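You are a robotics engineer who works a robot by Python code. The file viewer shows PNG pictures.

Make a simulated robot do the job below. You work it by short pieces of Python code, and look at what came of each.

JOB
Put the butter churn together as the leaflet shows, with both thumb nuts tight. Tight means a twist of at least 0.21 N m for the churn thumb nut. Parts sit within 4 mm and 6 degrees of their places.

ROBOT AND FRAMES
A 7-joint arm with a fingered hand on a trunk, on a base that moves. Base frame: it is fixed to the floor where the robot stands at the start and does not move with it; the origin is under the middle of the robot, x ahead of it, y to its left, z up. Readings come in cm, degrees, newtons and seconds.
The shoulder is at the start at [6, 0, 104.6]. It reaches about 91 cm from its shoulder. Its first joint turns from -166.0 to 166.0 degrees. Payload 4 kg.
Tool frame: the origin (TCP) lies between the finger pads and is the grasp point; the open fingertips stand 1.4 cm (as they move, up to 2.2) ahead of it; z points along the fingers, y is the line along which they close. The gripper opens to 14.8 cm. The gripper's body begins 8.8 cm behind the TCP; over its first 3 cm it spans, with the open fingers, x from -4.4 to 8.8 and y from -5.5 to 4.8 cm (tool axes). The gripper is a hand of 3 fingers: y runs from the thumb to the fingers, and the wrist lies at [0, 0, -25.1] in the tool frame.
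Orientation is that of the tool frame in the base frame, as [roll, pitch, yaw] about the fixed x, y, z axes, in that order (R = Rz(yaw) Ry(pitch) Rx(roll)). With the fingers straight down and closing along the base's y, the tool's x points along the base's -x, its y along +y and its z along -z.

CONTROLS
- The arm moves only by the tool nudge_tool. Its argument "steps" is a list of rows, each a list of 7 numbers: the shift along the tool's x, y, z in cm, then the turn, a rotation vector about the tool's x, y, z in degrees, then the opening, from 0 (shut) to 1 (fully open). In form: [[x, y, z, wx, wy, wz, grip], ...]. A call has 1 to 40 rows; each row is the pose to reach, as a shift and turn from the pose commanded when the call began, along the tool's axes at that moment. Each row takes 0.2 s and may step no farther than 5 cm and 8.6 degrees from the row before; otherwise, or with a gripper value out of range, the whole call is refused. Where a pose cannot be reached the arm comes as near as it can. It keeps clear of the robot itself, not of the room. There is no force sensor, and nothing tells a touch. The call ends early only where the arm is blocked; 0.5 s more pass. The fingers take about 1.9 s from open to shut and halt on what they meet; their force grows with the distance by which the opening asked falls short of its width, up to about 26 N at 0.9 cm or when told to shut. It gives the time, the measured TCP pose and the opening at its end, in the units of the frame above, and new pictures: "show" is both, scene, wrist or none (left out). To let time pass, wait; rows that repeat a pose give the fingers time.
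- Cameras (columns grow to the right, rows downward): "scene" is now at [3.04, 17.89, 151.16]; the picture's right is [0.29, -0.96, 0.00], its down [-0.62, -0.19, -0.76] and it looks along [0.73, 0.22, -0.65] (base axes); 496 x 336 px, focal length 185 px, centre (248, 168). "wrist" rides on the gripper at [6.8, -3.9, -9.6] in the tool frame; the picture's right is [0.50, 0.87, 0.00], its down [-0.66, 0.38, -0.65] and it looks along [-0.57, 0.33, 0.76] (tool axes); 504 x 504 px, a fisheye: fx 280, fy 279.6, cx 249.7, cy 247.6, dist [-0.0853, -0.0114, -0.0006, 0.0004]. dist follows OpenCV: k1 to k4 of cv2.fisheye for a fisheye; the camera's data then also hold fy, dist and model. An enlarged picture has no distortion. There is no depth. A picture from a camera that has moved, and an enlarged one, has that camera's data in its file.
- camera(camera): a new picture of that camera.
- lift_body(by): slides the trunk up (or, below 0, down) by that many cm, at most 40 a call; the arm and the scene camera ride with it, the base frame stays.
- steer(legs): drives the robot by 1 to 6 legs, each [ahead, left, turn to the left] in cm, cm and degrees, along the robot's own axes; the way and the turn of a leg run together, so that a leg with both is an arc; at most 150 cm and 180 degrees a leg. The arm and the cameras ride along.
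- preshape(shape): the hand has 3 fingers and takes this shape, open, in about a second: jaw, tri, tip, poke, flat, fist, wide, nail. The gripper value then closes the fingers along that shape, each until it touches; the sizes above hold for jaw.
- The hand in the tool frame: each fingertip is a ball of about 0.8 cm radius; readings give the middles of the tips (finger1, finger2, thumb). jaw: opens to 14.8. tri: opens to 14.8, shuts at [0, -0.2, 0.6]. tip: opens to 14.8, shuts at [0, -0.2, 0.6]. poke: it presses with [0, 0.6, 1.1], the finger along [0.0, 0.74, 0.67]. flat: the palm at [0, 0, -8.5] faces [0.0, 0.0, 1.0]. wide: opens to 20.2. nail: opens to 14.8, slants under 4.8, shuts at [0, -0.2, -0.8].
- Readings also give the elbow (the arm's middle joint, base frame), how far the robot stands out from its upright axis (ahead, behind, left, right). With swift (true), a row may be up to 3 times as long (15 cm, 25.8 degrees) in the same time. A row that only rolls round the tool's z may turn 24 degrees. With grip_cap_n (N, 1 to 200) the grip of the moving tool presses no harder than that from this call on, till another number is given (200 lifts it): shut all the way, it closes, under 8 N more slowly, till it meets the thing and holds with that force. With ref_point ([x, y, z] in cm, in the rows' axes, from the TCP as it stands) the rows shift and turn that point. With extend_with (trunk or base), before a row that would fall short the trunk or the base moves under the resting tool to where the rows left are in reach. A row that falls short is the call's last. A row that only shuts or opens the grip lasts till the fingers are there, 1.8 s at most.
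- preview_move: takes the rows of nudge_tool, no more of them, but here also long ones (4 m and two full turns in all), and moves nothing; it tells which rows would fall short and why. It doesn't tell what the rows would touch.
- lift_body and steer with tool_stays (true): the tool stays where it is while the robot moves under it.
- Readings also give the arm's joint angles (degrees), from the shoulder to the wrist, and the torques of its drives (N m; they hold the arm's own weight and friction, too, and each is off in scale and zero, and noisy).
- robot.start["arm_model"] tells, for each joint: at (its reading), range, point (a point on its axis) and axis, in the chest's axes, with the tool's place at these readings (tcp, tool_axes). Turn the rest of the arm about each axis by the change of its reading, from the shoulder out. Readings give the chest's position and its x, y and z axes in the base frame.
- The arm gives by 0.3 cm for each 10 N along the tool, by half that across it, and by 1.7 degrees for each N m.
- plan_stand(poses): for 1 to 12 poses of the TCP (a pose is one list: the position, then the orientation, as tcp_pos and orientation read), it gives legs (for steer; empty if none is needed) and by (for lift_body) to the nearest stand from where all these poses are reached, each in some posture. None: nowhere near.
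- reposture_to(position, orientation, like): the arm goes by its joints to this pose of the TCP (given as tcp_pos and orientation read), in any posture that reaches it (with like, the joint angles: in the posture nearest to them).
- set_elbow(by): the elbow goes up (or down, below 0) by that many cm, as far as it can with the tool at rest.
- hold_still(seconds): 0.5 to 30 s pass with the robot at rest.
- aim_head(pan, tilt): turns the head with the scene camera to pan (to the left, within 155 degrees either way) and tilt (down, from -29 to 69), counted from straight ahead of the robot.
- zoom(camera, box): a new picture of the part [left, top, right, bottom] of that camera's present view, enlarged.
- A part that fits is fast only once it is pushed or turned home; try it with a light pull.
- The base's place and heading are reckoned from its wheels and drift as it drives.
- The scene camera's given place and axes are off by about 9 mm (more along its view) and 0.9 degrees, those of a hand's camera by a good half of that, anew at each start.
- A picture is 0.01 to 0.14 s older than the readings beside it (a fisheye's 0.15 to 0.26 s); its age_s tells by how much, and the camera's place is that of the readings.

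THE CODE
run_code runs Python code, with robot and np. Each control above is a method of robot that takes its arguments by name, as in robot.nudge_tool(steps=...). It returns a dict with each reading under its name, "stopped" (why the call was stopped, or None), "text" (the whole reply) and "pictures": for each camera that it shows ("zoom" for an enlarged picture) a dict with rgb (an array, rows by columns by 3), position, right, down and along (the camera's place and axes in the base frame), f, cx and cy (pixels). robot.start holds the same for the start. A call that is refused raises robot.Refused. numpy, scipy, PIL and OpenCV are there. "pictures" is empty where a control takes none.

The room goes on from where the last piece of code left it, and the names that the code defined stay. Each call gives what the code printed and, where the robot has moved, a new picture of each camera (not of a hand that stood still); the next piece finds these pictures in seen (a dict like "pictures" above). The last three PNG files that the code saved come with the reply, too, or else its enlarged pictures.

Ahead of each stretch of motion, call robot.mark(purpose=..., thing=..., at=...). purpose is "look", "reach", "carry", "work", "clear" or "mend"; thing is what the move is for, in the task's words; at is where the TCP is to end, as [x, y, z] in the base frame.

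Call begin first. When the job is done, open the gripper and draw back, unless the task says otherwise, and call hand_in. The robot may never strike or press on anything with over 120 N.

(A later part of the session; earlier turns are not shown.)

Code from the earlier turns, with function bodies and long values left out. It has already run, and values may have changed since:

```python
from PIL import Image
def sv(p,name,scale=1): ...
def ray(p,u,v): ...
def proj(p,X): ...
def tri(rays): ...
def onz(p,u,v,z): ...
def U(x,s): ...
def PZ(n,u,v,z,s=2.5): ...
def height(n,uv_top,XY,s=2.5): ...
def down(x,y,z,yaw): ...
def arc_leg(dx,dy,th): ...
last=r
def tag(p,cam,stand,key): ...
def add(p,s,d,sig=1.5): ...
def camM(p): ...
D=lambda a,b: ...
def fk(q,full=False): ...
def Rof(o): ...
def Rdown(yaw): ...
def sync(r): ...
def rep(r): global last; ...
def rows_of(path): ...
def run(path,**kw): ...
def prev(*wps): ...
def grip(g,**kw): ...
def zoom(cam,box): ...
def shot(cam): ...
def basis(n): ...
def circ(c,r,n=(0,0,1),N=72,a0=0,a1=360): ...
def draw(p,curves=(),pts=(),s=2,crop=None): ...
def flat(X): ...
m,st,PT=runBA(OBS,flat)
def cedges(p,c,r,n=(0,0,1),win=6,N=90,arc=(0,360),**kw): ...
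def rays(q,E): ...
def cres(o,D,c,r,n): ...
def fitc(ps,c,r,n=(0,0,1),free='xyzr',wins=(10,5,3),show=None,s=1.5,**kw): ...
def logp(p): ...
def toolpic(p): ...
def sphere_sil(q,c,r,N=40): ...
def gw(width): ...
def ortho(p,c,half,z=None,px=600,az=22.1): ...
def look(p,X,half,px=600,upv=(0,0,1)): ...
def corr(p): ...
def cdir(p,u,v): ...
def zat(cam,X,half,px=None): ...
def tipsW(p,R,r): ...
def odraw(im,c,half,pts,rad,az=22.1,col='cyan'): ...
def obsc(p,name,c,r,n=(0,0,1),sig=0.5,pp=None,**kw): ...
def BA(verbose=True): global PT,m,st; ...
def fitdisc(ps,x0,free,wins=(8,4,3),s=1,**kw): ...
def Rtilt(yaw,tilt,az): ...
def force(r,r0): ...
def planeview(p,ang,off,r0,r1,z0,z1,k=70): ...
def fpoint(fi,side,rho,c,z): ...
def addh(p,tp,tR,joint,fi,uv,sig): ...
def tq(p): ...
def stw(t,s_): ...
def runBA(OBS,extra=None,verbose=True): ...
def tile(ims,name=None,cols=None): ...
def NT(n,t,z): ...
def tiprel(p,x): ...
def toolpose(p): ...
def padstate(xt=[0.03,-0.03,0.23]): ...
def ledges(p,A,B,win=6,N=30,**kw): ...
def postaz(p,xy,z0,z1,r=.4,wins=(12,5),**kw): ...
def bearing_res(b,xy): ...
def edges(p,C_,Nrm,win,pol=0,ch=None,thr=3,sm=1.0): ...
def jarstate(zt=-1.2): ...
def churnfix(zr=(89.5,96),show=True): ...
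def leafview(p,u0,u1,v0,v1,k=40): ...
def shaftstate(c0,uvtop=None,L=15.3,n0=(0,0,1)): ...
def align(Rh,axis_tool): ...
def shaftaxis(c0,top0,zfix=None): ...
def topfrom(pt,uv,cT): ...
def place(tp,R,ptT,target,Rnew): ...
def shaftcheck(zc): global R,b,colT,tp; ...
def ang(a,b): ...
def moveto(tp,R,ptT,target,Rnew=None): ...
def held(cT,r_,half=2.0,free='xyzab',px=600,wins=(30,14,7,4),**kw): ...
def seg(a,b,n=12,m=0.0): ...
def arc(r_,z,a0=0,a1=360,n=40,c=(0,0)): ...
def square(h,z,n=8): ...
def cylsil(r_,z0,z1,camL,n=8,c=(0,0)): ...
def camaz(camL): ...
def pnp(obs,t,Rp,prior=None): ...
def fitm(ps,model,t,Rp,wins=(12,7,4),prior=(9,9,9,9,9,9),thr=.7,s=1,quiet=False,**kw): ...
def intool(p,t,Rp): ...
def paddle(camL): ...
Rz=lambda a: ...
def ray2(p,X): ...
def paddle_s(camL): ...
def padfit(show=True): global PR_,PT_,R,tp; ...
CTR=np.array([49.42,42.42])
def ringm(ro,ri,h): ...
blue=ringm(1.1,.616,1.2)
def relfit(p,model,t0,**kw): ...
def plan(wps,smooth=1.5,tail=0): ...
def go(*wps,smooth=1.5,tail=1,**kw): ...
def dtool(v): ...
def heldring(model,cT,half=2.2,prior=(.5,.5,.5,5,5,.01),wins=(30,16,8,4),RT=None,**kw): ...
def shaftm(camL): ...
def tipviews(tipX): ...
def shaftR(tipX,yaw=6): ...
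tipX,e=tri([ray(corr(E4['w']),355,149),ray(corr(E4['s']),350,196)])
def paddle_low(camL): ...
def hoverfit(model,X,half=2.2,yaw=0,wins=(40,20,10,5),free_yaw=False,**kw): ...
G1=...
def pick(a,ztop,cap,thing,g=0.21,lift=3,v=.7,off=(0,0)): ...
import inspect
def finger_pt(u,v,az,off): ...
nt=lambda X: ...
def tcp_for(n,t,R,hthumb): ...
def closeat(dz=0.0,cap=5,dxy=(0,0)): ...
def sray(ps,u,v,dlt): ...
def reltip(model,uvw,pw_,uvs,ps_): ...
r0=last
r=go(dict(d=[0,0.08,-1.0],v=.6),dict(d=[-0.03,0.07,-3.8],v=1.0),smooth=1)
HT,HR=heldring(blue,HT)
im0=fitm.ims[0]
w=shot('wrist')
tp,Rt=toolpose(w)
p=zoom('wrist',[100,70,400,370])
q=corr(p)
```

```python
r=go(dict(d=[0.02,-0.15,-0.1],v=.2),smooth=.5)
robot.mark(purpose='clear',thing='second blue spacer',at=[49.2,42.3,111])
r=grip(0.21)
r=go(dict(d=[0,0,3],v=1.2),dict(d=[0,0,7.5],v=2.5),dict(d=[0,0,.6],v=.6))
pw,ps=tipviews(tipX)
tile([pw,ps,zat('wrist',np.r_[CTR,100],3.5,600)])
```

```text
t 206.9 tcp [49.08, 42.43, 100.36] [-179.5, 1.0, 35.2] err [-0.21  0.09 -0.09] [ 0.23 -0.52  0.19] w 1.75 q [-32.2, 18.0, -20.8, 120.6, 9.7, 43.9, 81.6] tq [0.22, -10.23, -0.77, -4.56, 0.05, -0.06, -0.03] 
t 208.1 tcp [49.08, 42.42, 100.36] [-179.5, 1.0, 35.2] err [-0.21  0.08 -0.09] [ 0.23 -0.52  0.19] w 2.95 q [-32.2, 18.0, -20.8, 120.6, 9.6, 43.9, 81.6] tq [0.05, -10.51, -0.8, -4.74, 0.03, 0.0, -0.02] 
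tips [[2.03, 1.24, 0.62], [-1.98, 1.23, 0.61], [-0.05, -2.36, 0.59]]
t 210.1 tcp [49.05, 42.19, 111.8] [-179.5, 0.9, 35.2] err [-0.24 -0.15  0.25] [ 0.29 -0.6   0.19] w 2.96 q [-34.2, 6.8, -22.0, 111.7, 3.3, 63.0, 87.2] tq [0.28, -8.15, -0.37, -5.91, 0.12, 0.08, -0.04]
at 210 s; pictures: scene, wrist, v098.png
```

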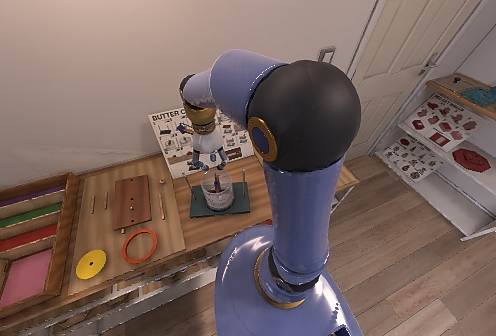

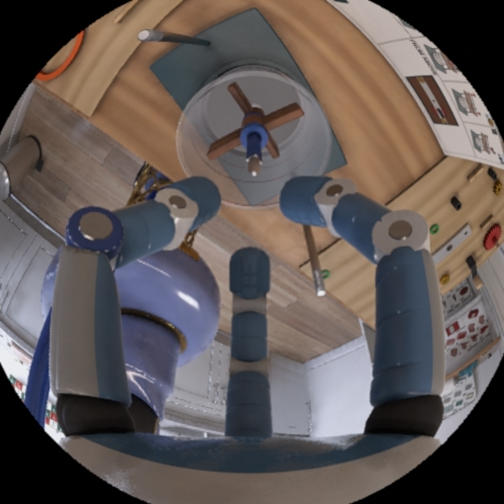

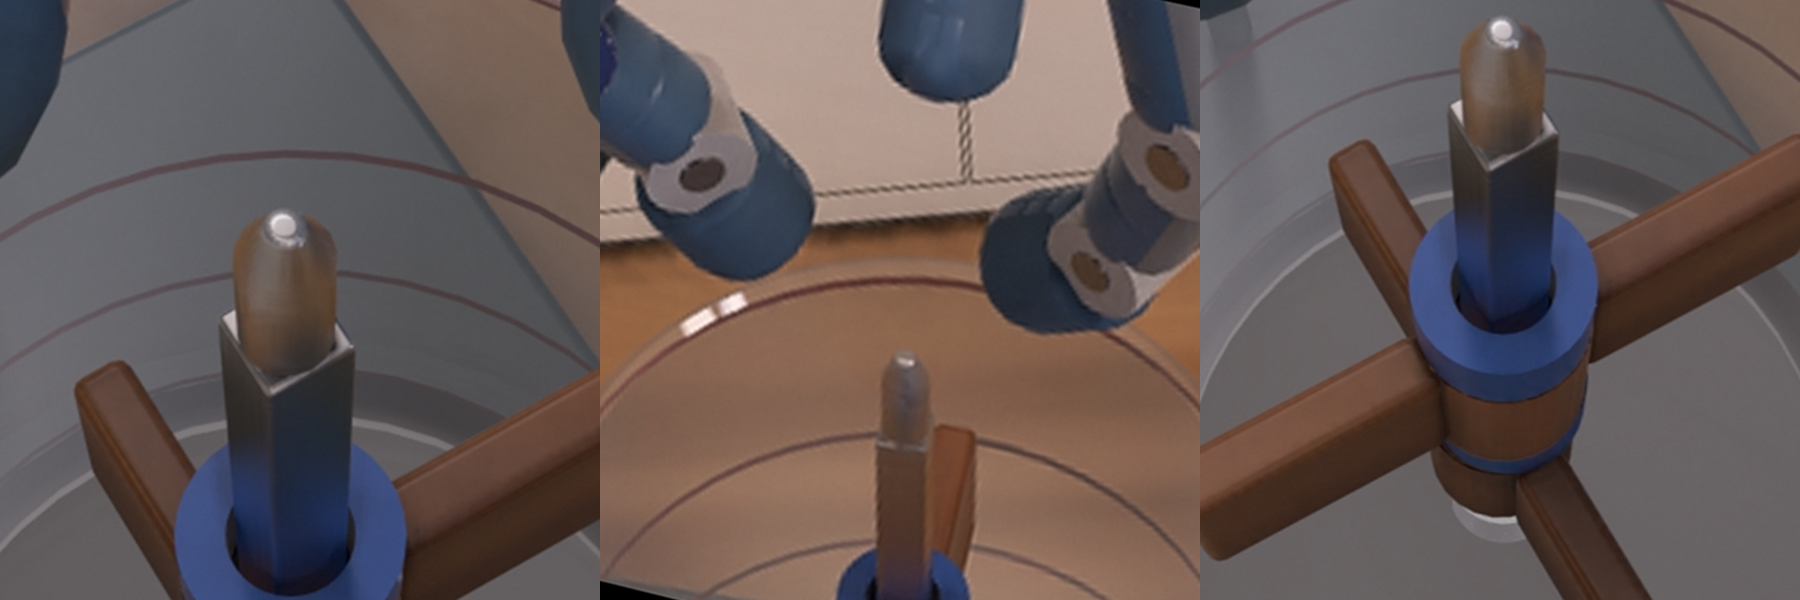

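```python
Xt,e=tri([ray(corr(pw),284,226),ray(corr(ps),305,359)]); print('tip',Xt,e)
DX=np.array([23.28,84.73,88.37])
pd=zat('scene',DX,13); 
x=fitc(pd,DX,4.62,free='xy',wins=(8,4,2),s=1)
o=ortho(pd,DX,13,z=86.95,px=780)
tile([draw(pd,[circ(x[:3],4.62)],s=1.5),o])
print(PT.keys()); print(G1.keys() if isinstance(G1,dict) else len(G1))
```

```text
tip [ 49.3   42.28 106.63] [0.028620390446360996, 0.028620390446360944]
c [23.301, 84.682, 88.37] r 4.62 tilt [0. 0.] n 90 med px 0.16
dict_keys(['trayFR', 'trayFL', 'tabFR', 'nut1', 'nut2', 'blue1', 'green1', 'pad1', 'pad2', 'br1', 'br2', 'br3', 'br4', 'geartop', 'pin', 'leafBR', 'green2', 'blue2', 'blk1', 'blk2', 'ltFL', 'ltFR', 'yel', 'lid1', 'lidc', 'lid2', 'lidA', 'lidB', 'lidC', 'lidD', 'stud', 'shtop', 'boss', 'pLtop', 'leafBL', 'bFR', 'bBR', 'bBL', 'pRtop', 'ltBL', 'pad', 'gas', 'ring'])
dict_keys(['pin', 'blk2', 'br4', 'green2'])
at 210 s; pictures: v099.png
```

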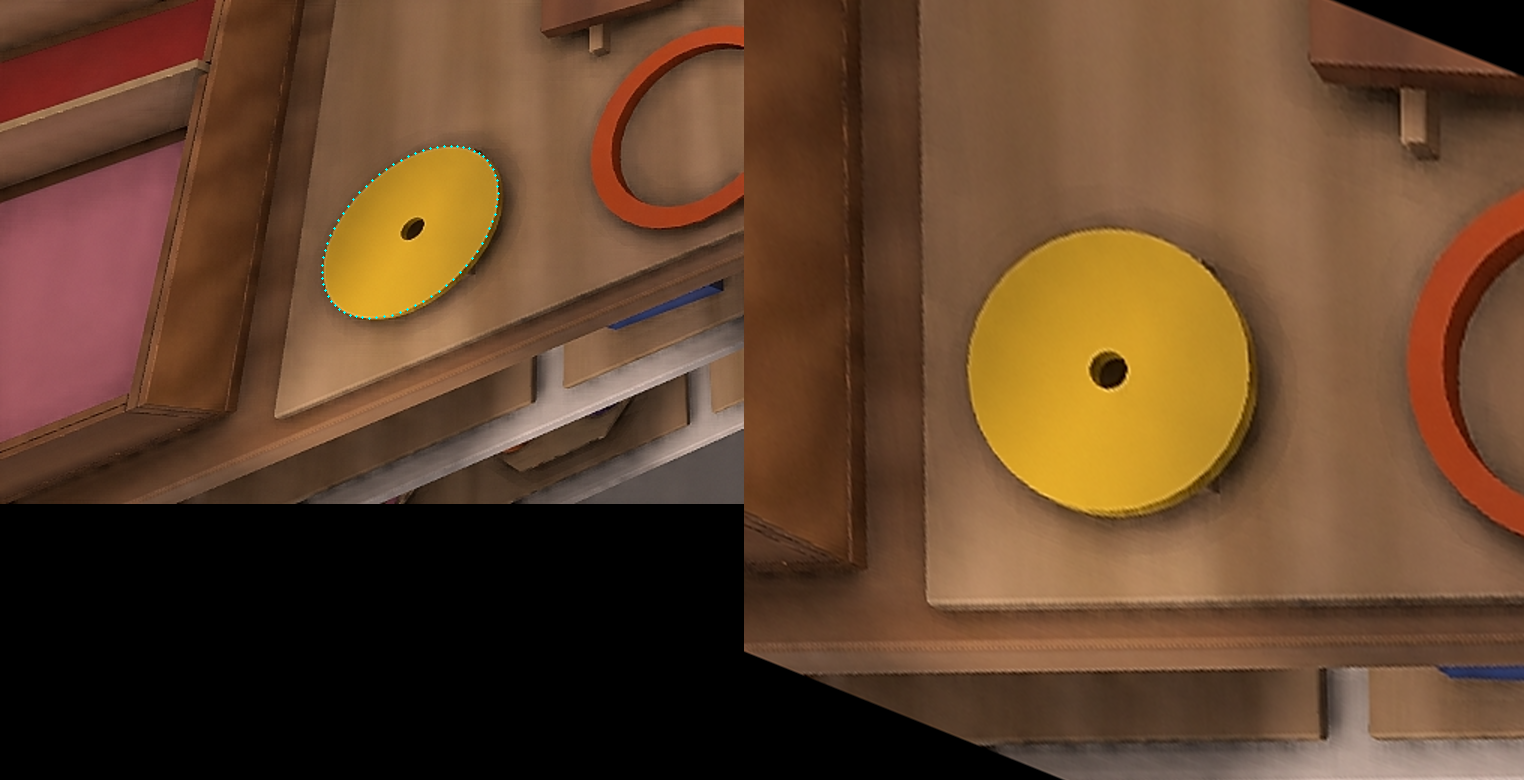

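```python
tipX=np.array([49.3,42.33,106.6])
DX=np.array([23.3,84.7,88.37])
ph=DX+[0,0,2.9]
wps=[dict(p=[41,57,112],R=Rdown(52),g=.45,v=4),dict(p=ph+[1,-1.5,4],R=Rdown(82),g=.73,v=4),dict(p=ph+[0,0,.8],v=1.8),dict(p=ph,v=.5)]
pv=robot.preview_move(steps=rows_of(plan(wps))); print(pv['text'])
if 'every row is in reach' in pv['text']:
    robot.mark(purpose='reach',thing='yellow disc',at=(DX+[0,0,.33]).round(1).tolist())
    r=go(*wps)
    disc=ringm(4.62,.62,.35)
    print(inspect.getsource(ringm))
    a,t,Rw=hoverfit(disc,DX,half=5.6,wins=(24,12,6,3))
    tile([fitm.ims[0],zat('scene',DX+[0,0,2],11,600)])
```

```text
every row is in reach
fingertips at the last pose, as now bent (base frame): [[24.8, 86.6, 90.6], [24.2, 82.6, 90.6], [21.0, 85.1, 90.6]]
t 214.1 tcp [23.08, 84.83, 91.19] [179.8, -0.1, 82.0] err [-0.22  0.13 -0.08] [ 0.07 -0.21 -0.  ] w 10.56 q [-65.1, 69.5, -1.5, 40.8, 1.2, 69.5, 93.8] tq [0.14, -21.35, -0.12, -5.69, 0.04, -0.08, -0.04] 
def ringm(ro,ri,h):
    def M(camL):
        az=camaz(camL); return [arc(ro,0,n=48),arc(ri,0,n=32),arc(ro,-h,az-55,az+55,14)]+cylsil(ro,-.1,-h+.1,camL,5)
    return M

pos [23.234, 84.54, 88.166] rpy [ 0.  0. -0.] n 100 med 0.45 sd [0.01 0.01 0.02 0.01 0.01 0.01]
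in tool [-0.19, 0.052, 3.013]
at 214 s; pictures: scene, wrist, v100.png
```

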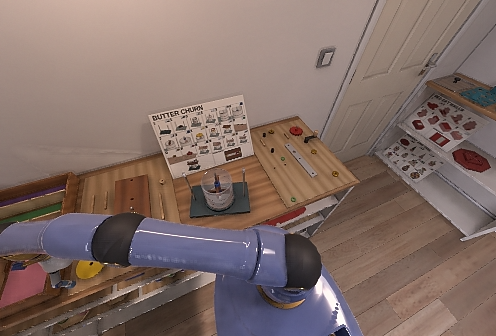

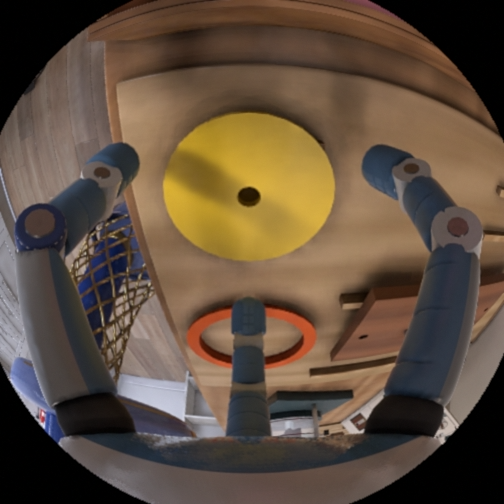

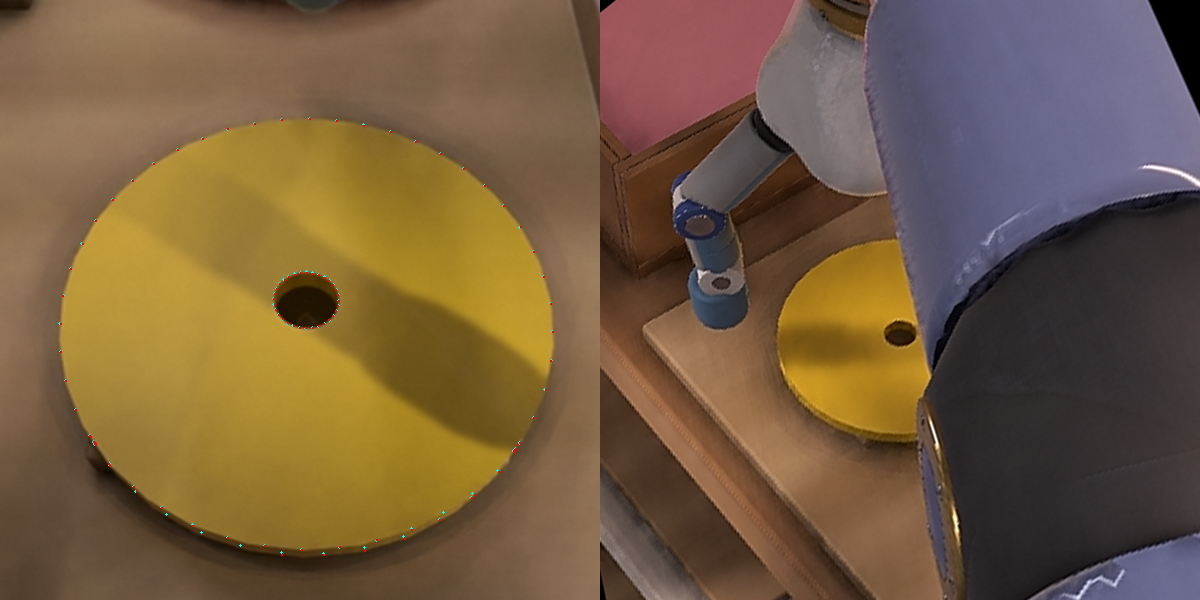

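```python
pw=hoverfit.p; ps=zat('scene',DX,6,600)
x1=fitc(pw,t,4.62,free='xyzab',wins=(4,3,2)); 
x2=fitc([pw,ps],t,.62,free='xyzr',wins=(6,4,2)); ims=fitc.ims
for uv in [(88,452),(100,470),(110,472)]:
    X=onz(corr(pw),*uv,87.8); d=X-t; print(X, 'r',np.hypot(*d[:2]),'az',np.degrees(np.arctan2(d[1],d[0])))
print(last['fingertips'])
tile([zat('wrist',t+[4.6*np.cos(1.1),4.6*np.sin(1.1),-.4],2,600),ims[1].resize((600,600)),zat('wrist',t+[-3,4.6*np.sin(2.6),-.4],3,600)])
```

```text
c [23.239, 84.538, 88.16] r 4.62 tilt [0.05 0.08] n 84 med px 0.24
c [23.249, 84.503, 88.101] r 0.614 tilt [0. 0.] n 129 med px 0.02
[25.58 88.71 87.8 ] r 4.787737380488592 az 60.59941332046035
[25.22 88.91 87.8 ] r 4.798572798651588 az 65.50307842485559
[25.05 88.87 87.8 ] r 4.692600369168798 az 67.27044455582507
[[5.4, 3.12, 0.55], [-5.43, 3.16, 0.58], [-0.03, -6.19, 0.64]]
at 214 s; pictures: v101.png
```

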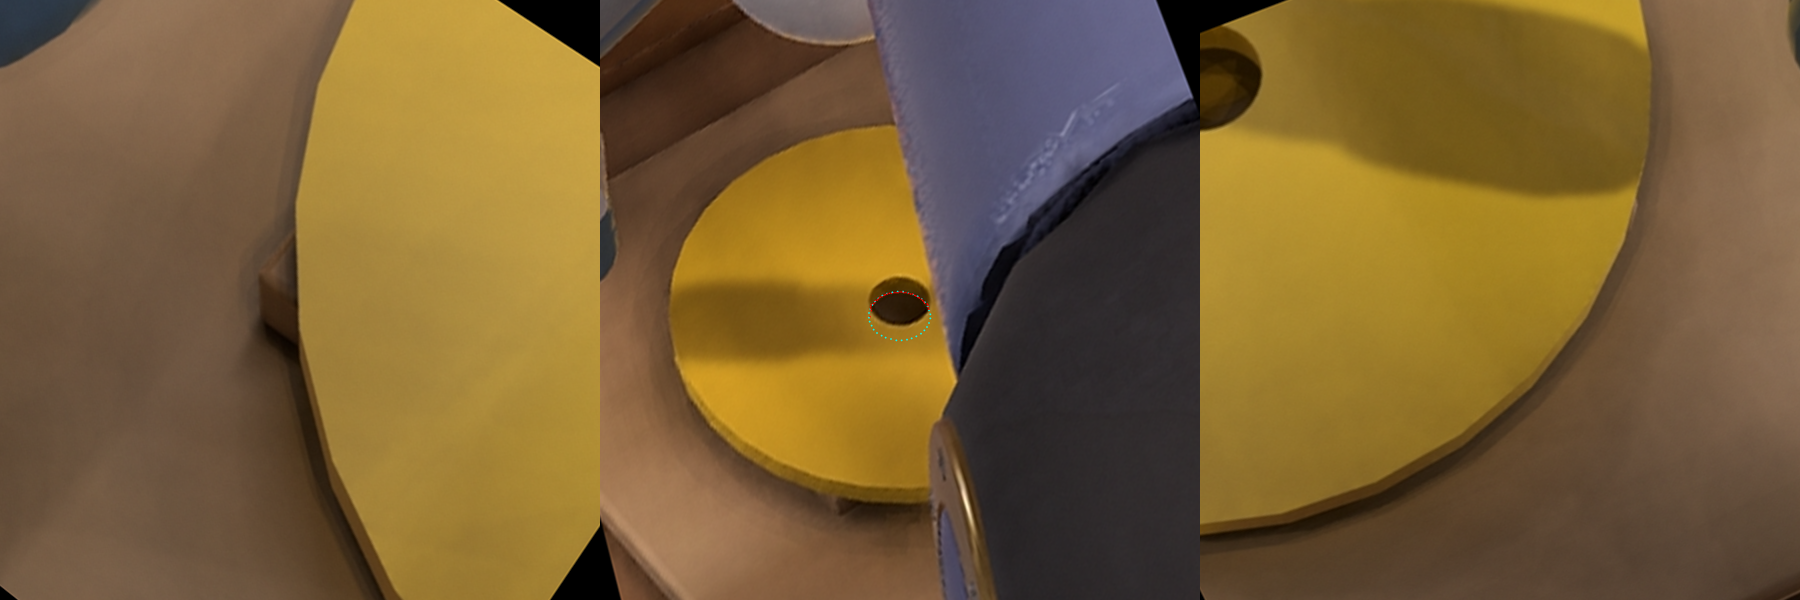

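```python
r0=last
d=dtool([a[0],a[1],a[2]-0.36])
r=go(dict(d=d*[1,1,.45],R=Rdown(54),v=.6,w=7),dict(d=d*[0,0,.55],R=Rdown(52),g=.70,v=.5),smooth=1)
print(force(r,r0))
a,t,Rw=hoverfit(disc,t,half=5.8,wins=(24,12,6,3)); print(r['fingertips'])
tile([fitm.ims[0],zat('scene',DX+[0,0,1],8,600)])
```

```text
t 216.3 tcp [23.25, 84.67, 88.6] [179.7, 0.0, 52.3] err [-0.08  0.17 -0.02] [-0.18 -0.24  0.3 ] w 10.23 q [-66.6, 71.6, -6.2, 41.4, 6.2, 67.2, 121.6] tq [0.01, -21.36, -0.41, -5.71, 0.02, -0.08, -0.02] 
[-0.17  0.01 -0.06]
pos [23.209, 84.563, 88.393] rpy [-0. -0. -0.] n 99 med 0.5 sd [0.01 0.01 0.02 0.01 0.01 0.01]
in tool [-0.059, -0.074, 0.223]
[[5.25, 2.93, 0.69], [-5.1, 2.99, 0.57], [0.04, -6.04, 0.63]]
at 216 s; pictures: scene, wrist, v102.png
```

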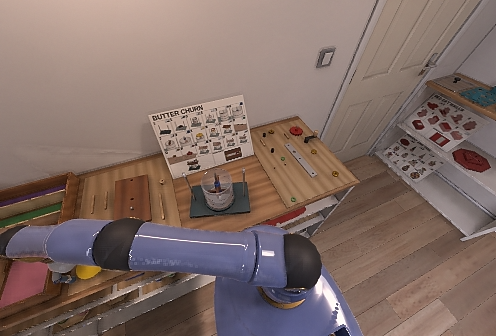

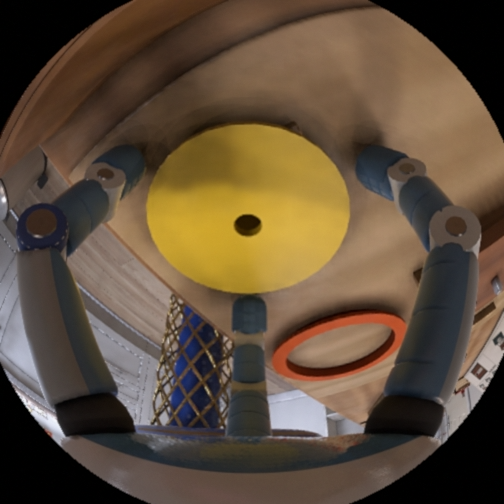

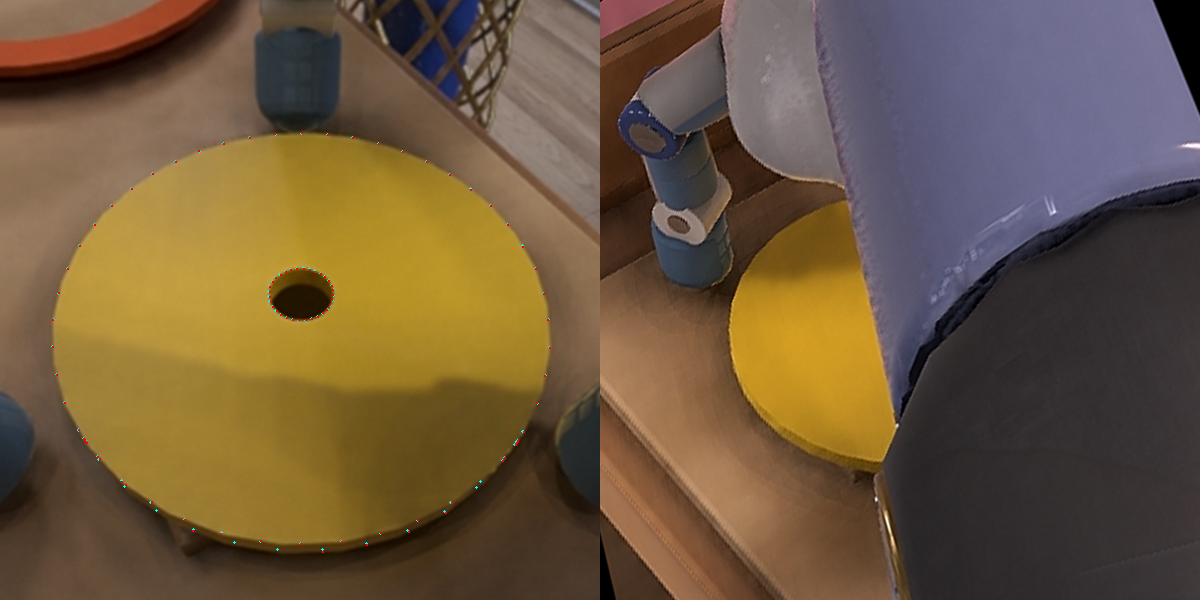

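```python
r=grip(0.0,grip_cap_n=5)
HT,HR=heldring(disc,np.array([0,0,.22]),half=5.8,wins=(20,12,6,3))
if abs(HT[2]-.22)<.25:
    robot.mark(purpose='carry',thing='yellow disc',at=[49.3,42.4,103.3])
    r=go(dict(d=[0,0,1.0],v=.4),dict(d=[0.3,-.6,2.2],v=.9)); print(r['fingertips'])
    HT,HR=heldring(disc,HT,half=5.8,wins=(20,12,6,3))
tile([fitm.ims[0],zat('scene',DX+[0,0,3],8,600)])
```

```text
t 217.8 tcp [23.25, 84.67, 88.59] [179.7, 0.0, 52.3] err [-0.08  0.17 -0.03] [-0.18 -0.24  0.3 ] w 8.7 q [-66.6, 71.6, -6.2, 41.4, 6.1, 67.2, 121.6] tq [0.06, -20.76, -0.5, -6.06, -0.02, -0.03, 0.0] 
tips [[4.29, 2.43, 0.51], [-4.49, 2.49, 0.55], [0.05, -5.39, 0.48]]
pos [22.982, 84.599, 88.369] rpy [ 0.09  0.05 52.25] n 96 med 0.37 sd [0.01 0.01 0.03 0.45 0.42 0.01]
in tool [-0.18, -0.27, 0.245] axis [0.06 0.33]
t 219.6 tcp [23.68, 84.0, 91.75] [179.7, 0.0, 52.3] err [ 0.05  0.1  -0.07] [-0.18 -0.24  0.3 ] w 8.7 q [-66.5, 67.0, -6.3, 45.3, 6.1, 68.0, 121.1] tq [-0.12, -20.27, -0.6, -6.14, -0.01, 0.04, 0.0] 
[[4.15, 2.43, 0.58], [-4.49, 2.49, 0.55], [-0.05, -5.4, 0.58]]
pos [23.33, 84.052, 91.544] rpy [-0.23  0.34 52.33] n 91 med 0.36 sd [0.01 0.02 0.03 0.48 0.46 0.01]
in tool [-0.228, -0.257, 0.224] axis [ 0.44 -0.08]
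at 220 s; pictures: scene, wrist, v103.png
```

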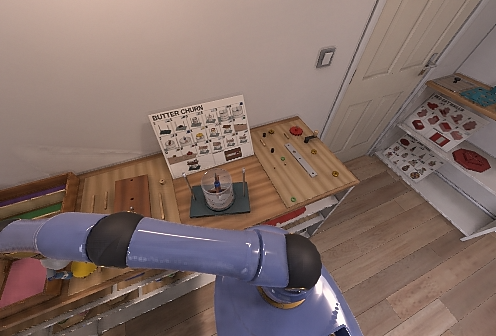

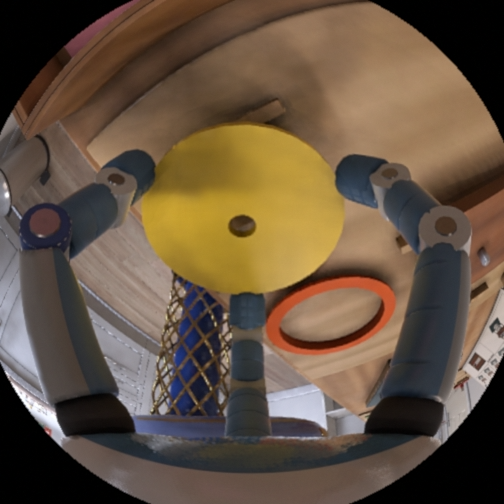

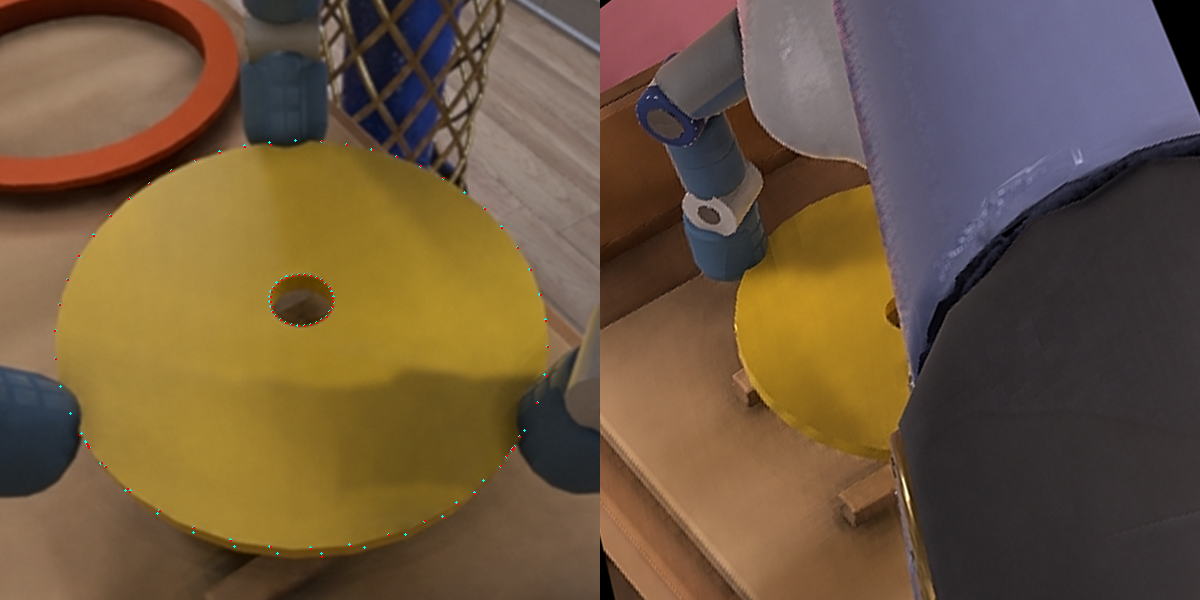

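```python
ims=[]
for box in ([152,100,212,141],[200,92,260,133],[160,130,220,171],[200,122,260,163]):
    p=zoom('scene',box); ims.append(Image.fromarray(p['rgb']).resize((930,630),Image.LANCZOS))
tile(ims,cols=2)
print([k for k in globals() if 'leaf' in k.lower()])
import glob; print(sorted(glob.glob('*.png'))[:60])
```

```text
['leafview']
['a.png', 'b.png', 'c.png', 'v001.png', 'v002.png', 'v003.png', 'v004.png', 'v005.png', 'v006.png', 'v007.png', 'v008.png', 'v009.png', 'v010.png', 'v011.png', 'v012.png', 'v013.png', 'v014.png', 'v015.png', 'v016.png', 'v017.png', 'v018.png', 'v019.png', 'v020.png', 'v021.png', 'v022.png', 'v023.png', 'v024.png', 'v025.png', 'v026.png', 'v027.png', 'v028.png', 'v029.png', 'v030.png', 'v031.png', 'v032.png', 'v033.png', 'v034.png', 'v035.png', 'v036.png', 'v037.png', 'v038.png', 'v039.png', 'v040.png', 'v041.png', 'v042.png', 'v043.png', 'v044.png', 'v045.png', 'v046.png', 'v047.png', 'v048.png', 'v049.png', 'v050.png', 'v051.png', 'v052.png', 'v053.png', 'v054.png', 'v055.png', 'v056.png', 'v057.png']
at 220 s; pictures: v104.png
```

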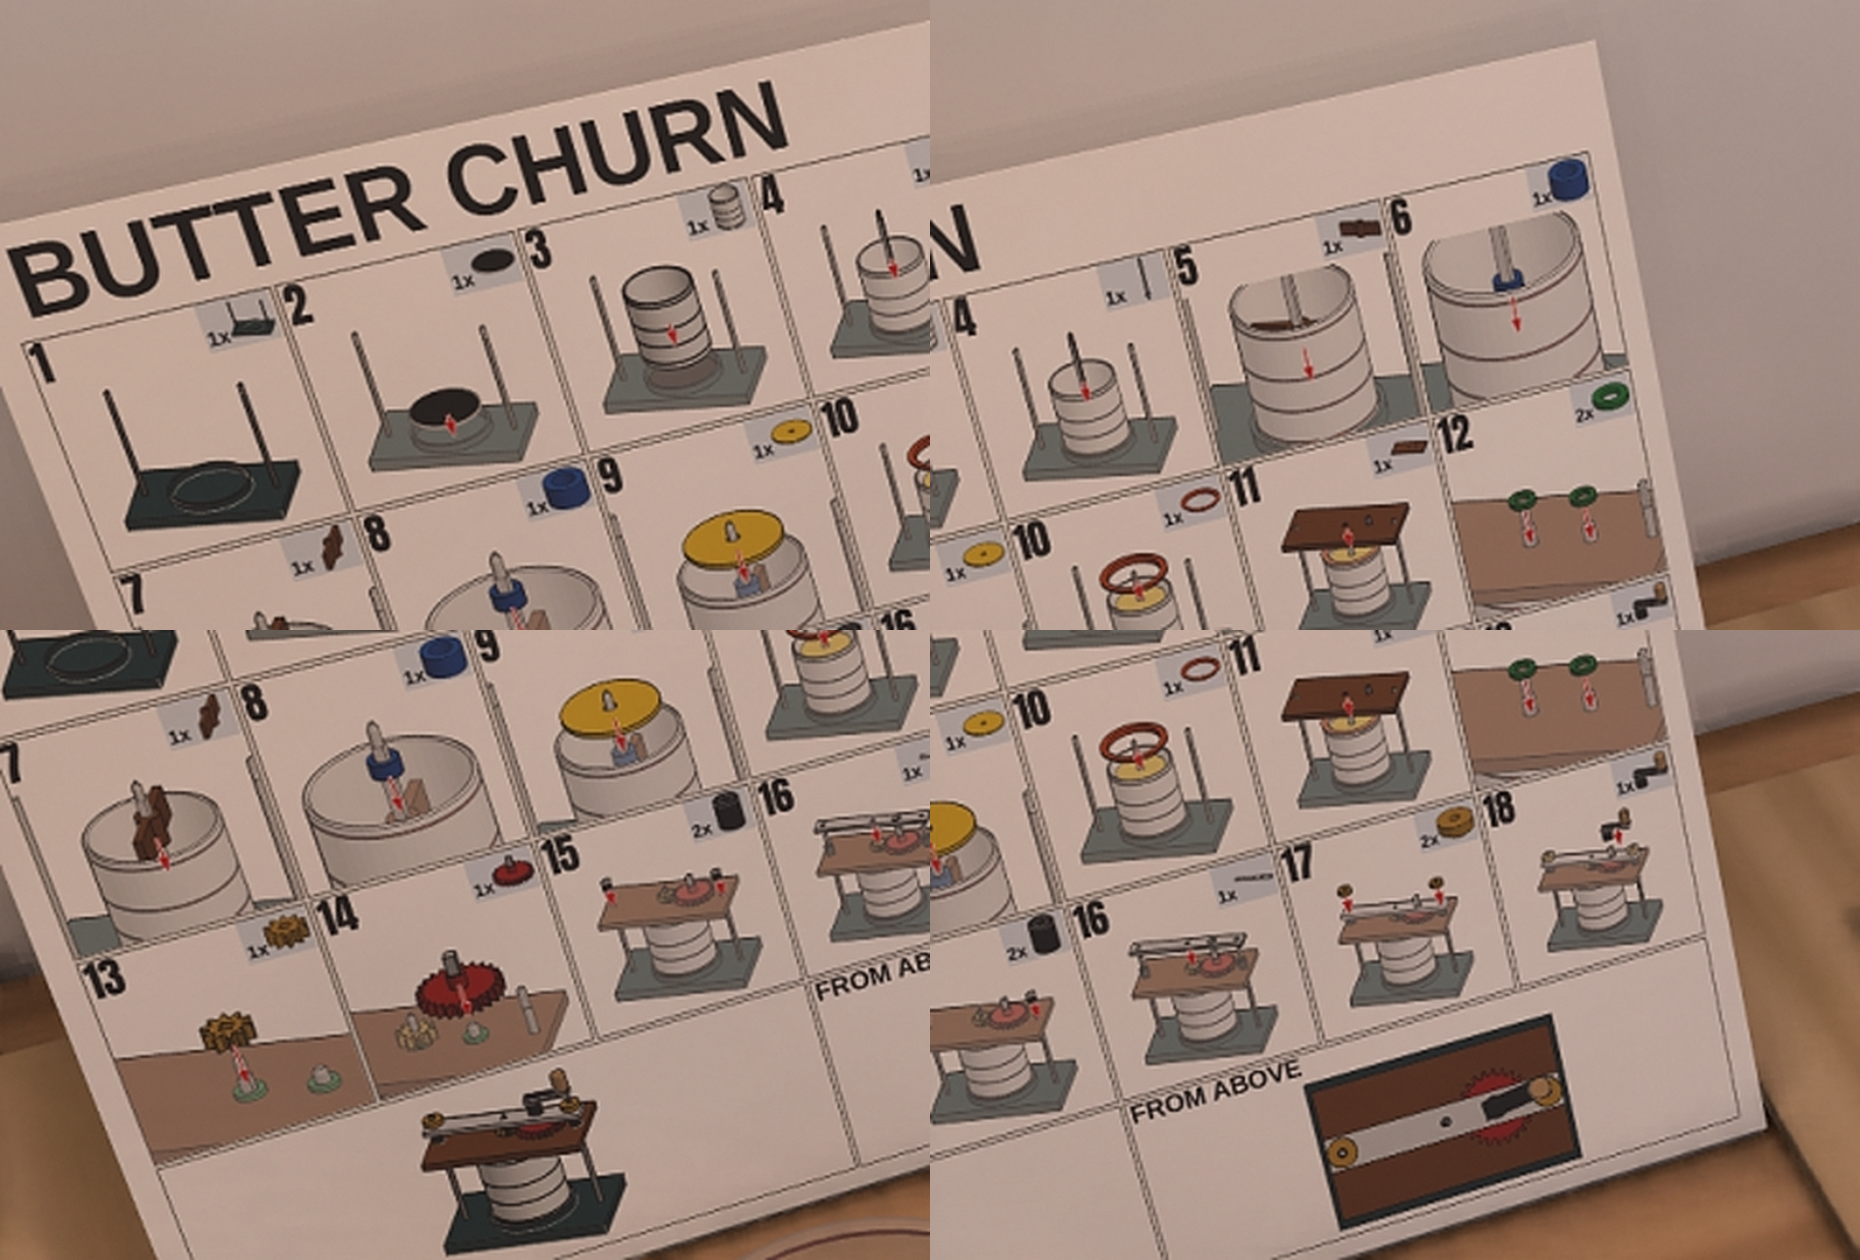

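```python
Rn=Rdown(40)
TIPC=np.array([49.38,42.40,106.55])
pt=TIPC+[0,0,.55]-Rn.apply(HT)
wps=[dict(p=[30,74,105],R=Rdown(49),v=3.5),dict(p=[38.5,61.5,112.5],R=Rdown(45),v=3.5),dict(p=pt+[-.5,1.2,5.3],R=Rn,v=3),dict(p=pt+[0,0,2.2],v=1.4),dict(p=pt,v=.5)]
pv=robot.preview_move(steps=rows_of(plan(wps))); print(pv['text'])
if 'every row is in reach' in pv['text']:
    r0=last; r=go(*wps)
    HT,HR=heldring(disc,HT,half=5.8,wins=(20,12,6,3)); im0=fitm.ims[0]
    pw=zat('wrist',TIPC+[0,0,.3],1.5,600); ps=zat('scene',TIPC+[0,0,.3],6,600)
    tile([im0,pw,ps])
```

```text
every row is in reach
fingertips at the last pose, as now bent (base frame): [[54.4, 43.3, 106.8], [47.8, 37.6, 106.7], [46.2, 46.5, 106.7]]
t 225.1 tcp [49.58, 42.36, 107.35] [179.8, -0.6, 40.1] err [-0.14  0.01  0.03] [ 0.23 -0.59  0.1 ] w 8.77 q [-34.1, 10.0, -22.2, 116.2, 4.6, 54.0, 81.1] tq [0.06, -9.55, -0.65, -5.34, -0.04, -0.06, 0.0] 
pos [49.211, 42.412, 107.212] rpy [ 0.05 -0.57 40.13] n 95 med 0.43 sd [0.01 0.02 0.03 0.48 0.46 0.01]
in tool [-0.221, -0.295, 0.236] axis [-0.04  0.23]
at 225 s; pictures: scene, wrist, v105.png
```

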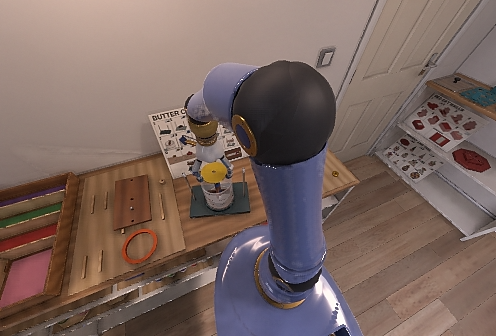

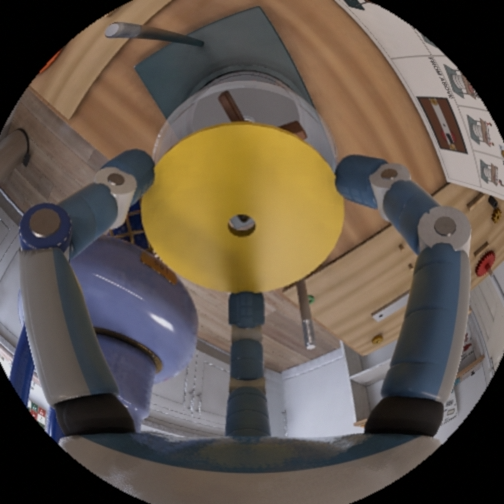

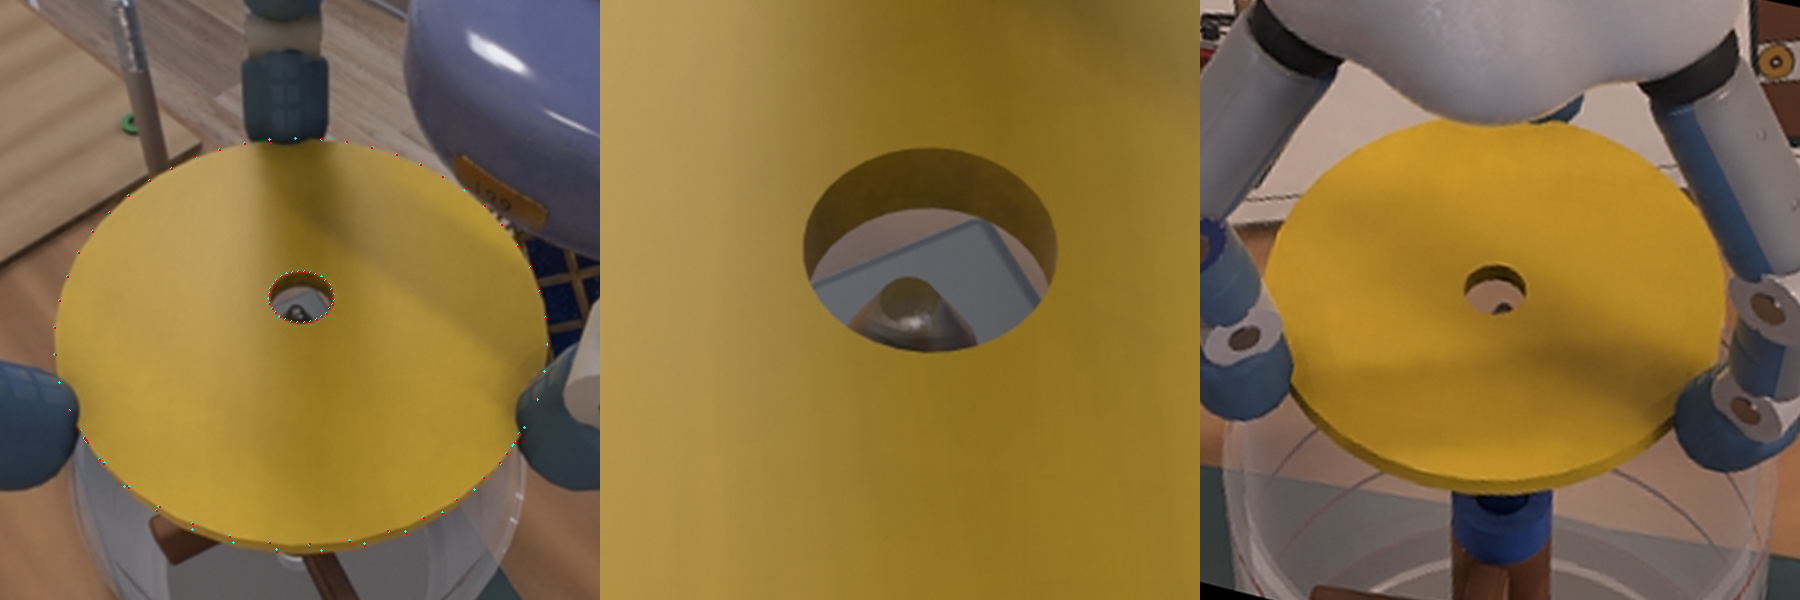

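```python
disc=ringm(4.62,.616,.5)
hole=lambda camL:[arc(.616,0,n=32)]
def reltip2(uvw,pw_,uvs,ps_,model=hole):
    tp,Rt=toolpose(pw_); Hc=tp+Rt.apply(HT)
    t1,_=fitm(pw_,model,Hc,Rt*HR,prior=(.2,.2,.01,.01,.01,.01),wins=(12,6,3)); im=fitm.ims
    t2,_=fitm(ps_,model,t1,Rt*HR,prior=(.4,.4,.4,.01,.01,.01),wins=(8,5,3)); reltip2.ims=im+fitm.ims
    o,d=ray2(ps_,t2); dlt=(t1-o)-((t1-o)@d)*d
    X,e=tri([ray(corr(pw_),*uvw),sray(ps_,*uvs,dlt)]); print('scene offset',dlt,'tip',X,e,'held',t1,'diff',X-t1); return X,t1,tp,Rt
ps2=zat('scene',TIPC+[0,0,.3],1.5,600)
X,Hc,tp,Rt=reltip2((308,299),pw,(303,309),ps)
tile(reltip2.ims+[ps2])
```

```text
pos [49.22, 42.398, 107.213] rpy [ 0.05 -0.57 40.13] n 32 med 1.07 sd [0.01 0.01 0.01 0.01 0.01 0.01]
pos [49.292, 42.478, 107.263] rpy [ 0.05 -0.57 40.13] n 32 med 0.25 sd [0.23 0.07 0.3  0.01 0.01 0.01]
scene offset [-0.06 -0.08 -0.06] tip [ 49.27  42.23 106.57] [0.0023167761369584524, 0.0023167761369605458] held [ 49.22  42.4  107.21] diff [ 0.05 -0.17 -0.64]
at 225 s; pictures: v106.png
```

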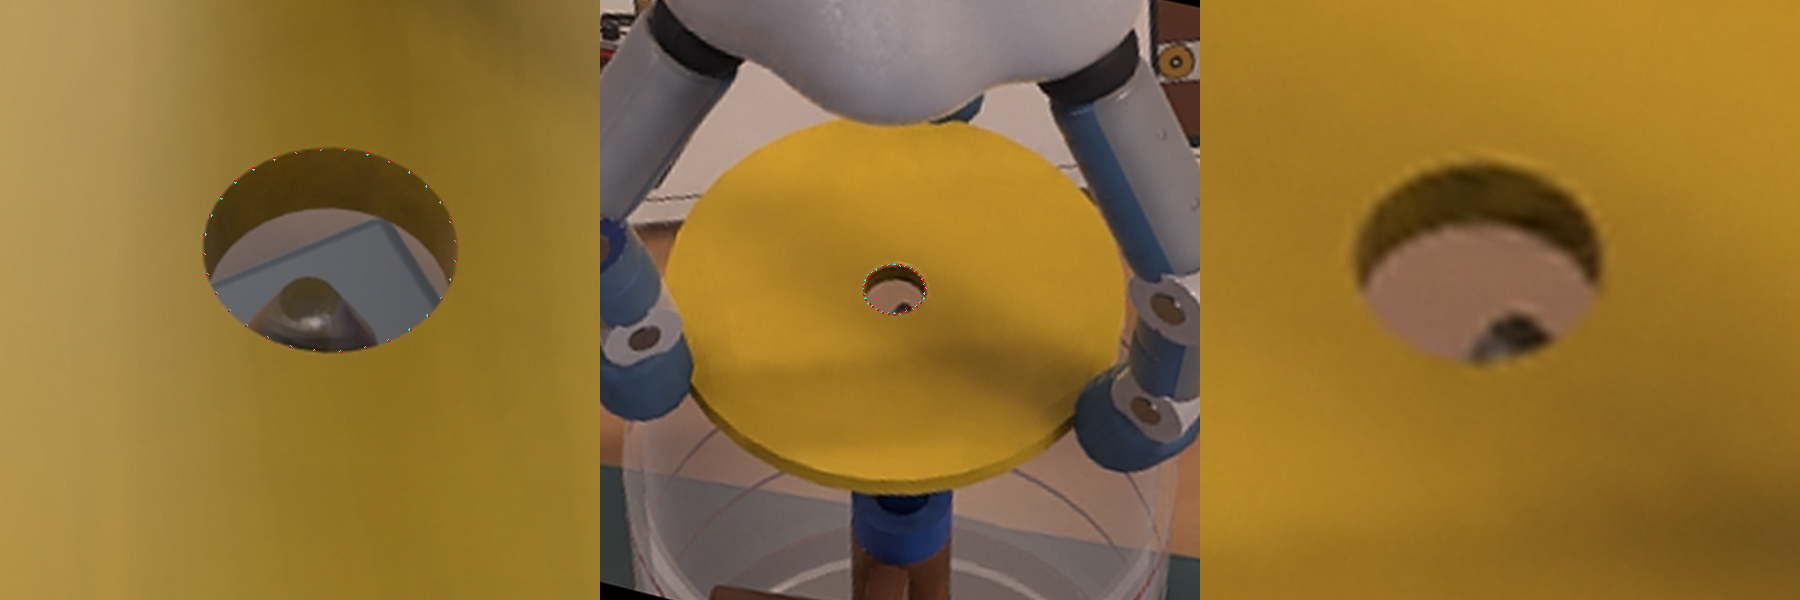

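```python
r0=last
r=go(dict(d=[0.05,-0.15,-0.25],v=.25),dict(d=[0,0,-1.45],v=.5),smooth=.8)
print(force(r,r0))
HT,HR=heldring(disc,HT,half=5.8,wins=(20,12,6,3))
pw=zat('wrist',TIPC+[0,0,-.6],1.8,600); ps=zat('scene',TIPC+[0,0,-.6],1.8,600)
tile([pw,ps])
```

```text
t 226.5 tcp [49.68, 42.24, 105.74] [179.8, -0.6, 40.1] err [-0.09  0.04  0.12] [ 0.23 -0.59  0.1 ] w 8.74 q [-33.5, 11.6, -22.1, 117.7, 5.4, 51.2, 80.0] tq [-0.03, -9.44, -0.54, -5.15, 0.05, -0.1, 0.0] 
[ 0.08 -0.4   0.73]
pos [49.403, 42.305, 105.515] rpy [-0.15 -0.53 40.15] n 92 med 0.26 sd [0.01 0.01 0.03 0.46 0.45 0.01]
in tool [-0.168, -0.305, 0.213] axis [-0.02  0.01]
at 227 s; pictures: scene, wrist, v107.png
```

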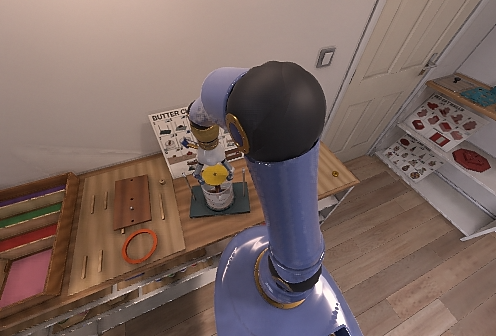

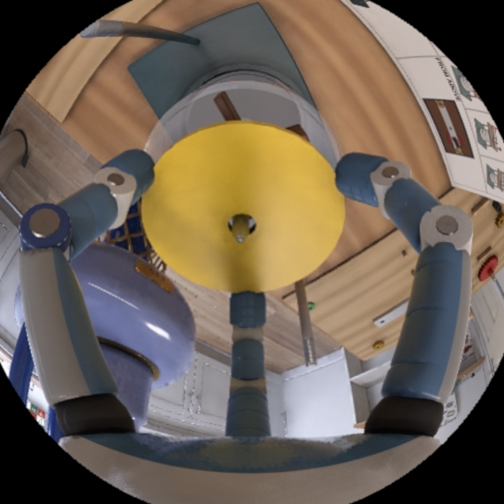

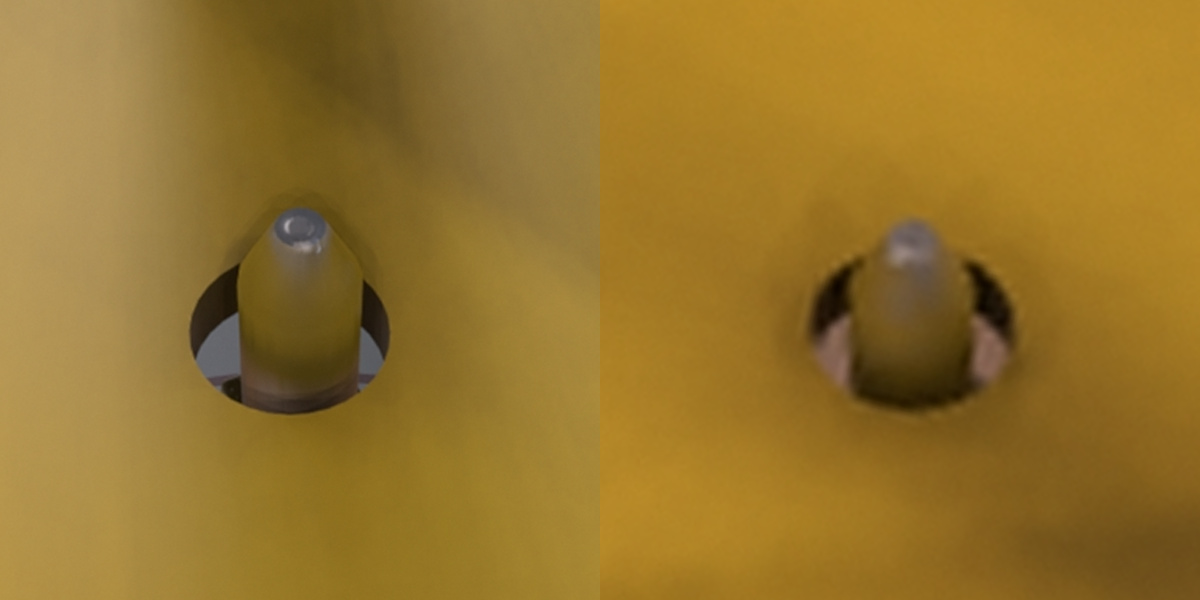

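```python
r0=last
r=go(dict(d=[-0.07,-0.03,-0.1],v=.2),dict(d=[0,0,-0.65],v=.25),smooth=.5)
print(force(r,r0))
HT,HR=heldring(disc,HT,half=5.8,wins=(20,12,6,3))
pw=zat('wrist',TIPC+[0,0,-1.2],1.8,600); ps=zat('scene',TIPC+[0,0,-1.2],1.8,600)
tile([pw,ps])
```

```text
t 227.7 tcp [49.57, 42.17, 104.83] [179.8, -0.6, 40.1] err [-0.13  0.   -0.04] [ 0.23 -0.59  0.1 ] w 8.74 q [-33.4, 12.4, -21.9, 118.4, 5.9, 49.7, 79.8] tq [0.02, -9.62, -0.5, -5.03, 0.02, -0.1, -0.01] 
[0.01 0.1  0.02]
pos [49.194, 42.278, 104.753] rpy [-0.02 -0.27 40.06] n 95 med 0.31 sd [0.01 0.01 0.03 0.45 0.43 0.01]
in tool [-0.168, -0.308, 0.223] axis [0.15 0.09]
at 228 s; pictures: scene, wrist, v108.png
```

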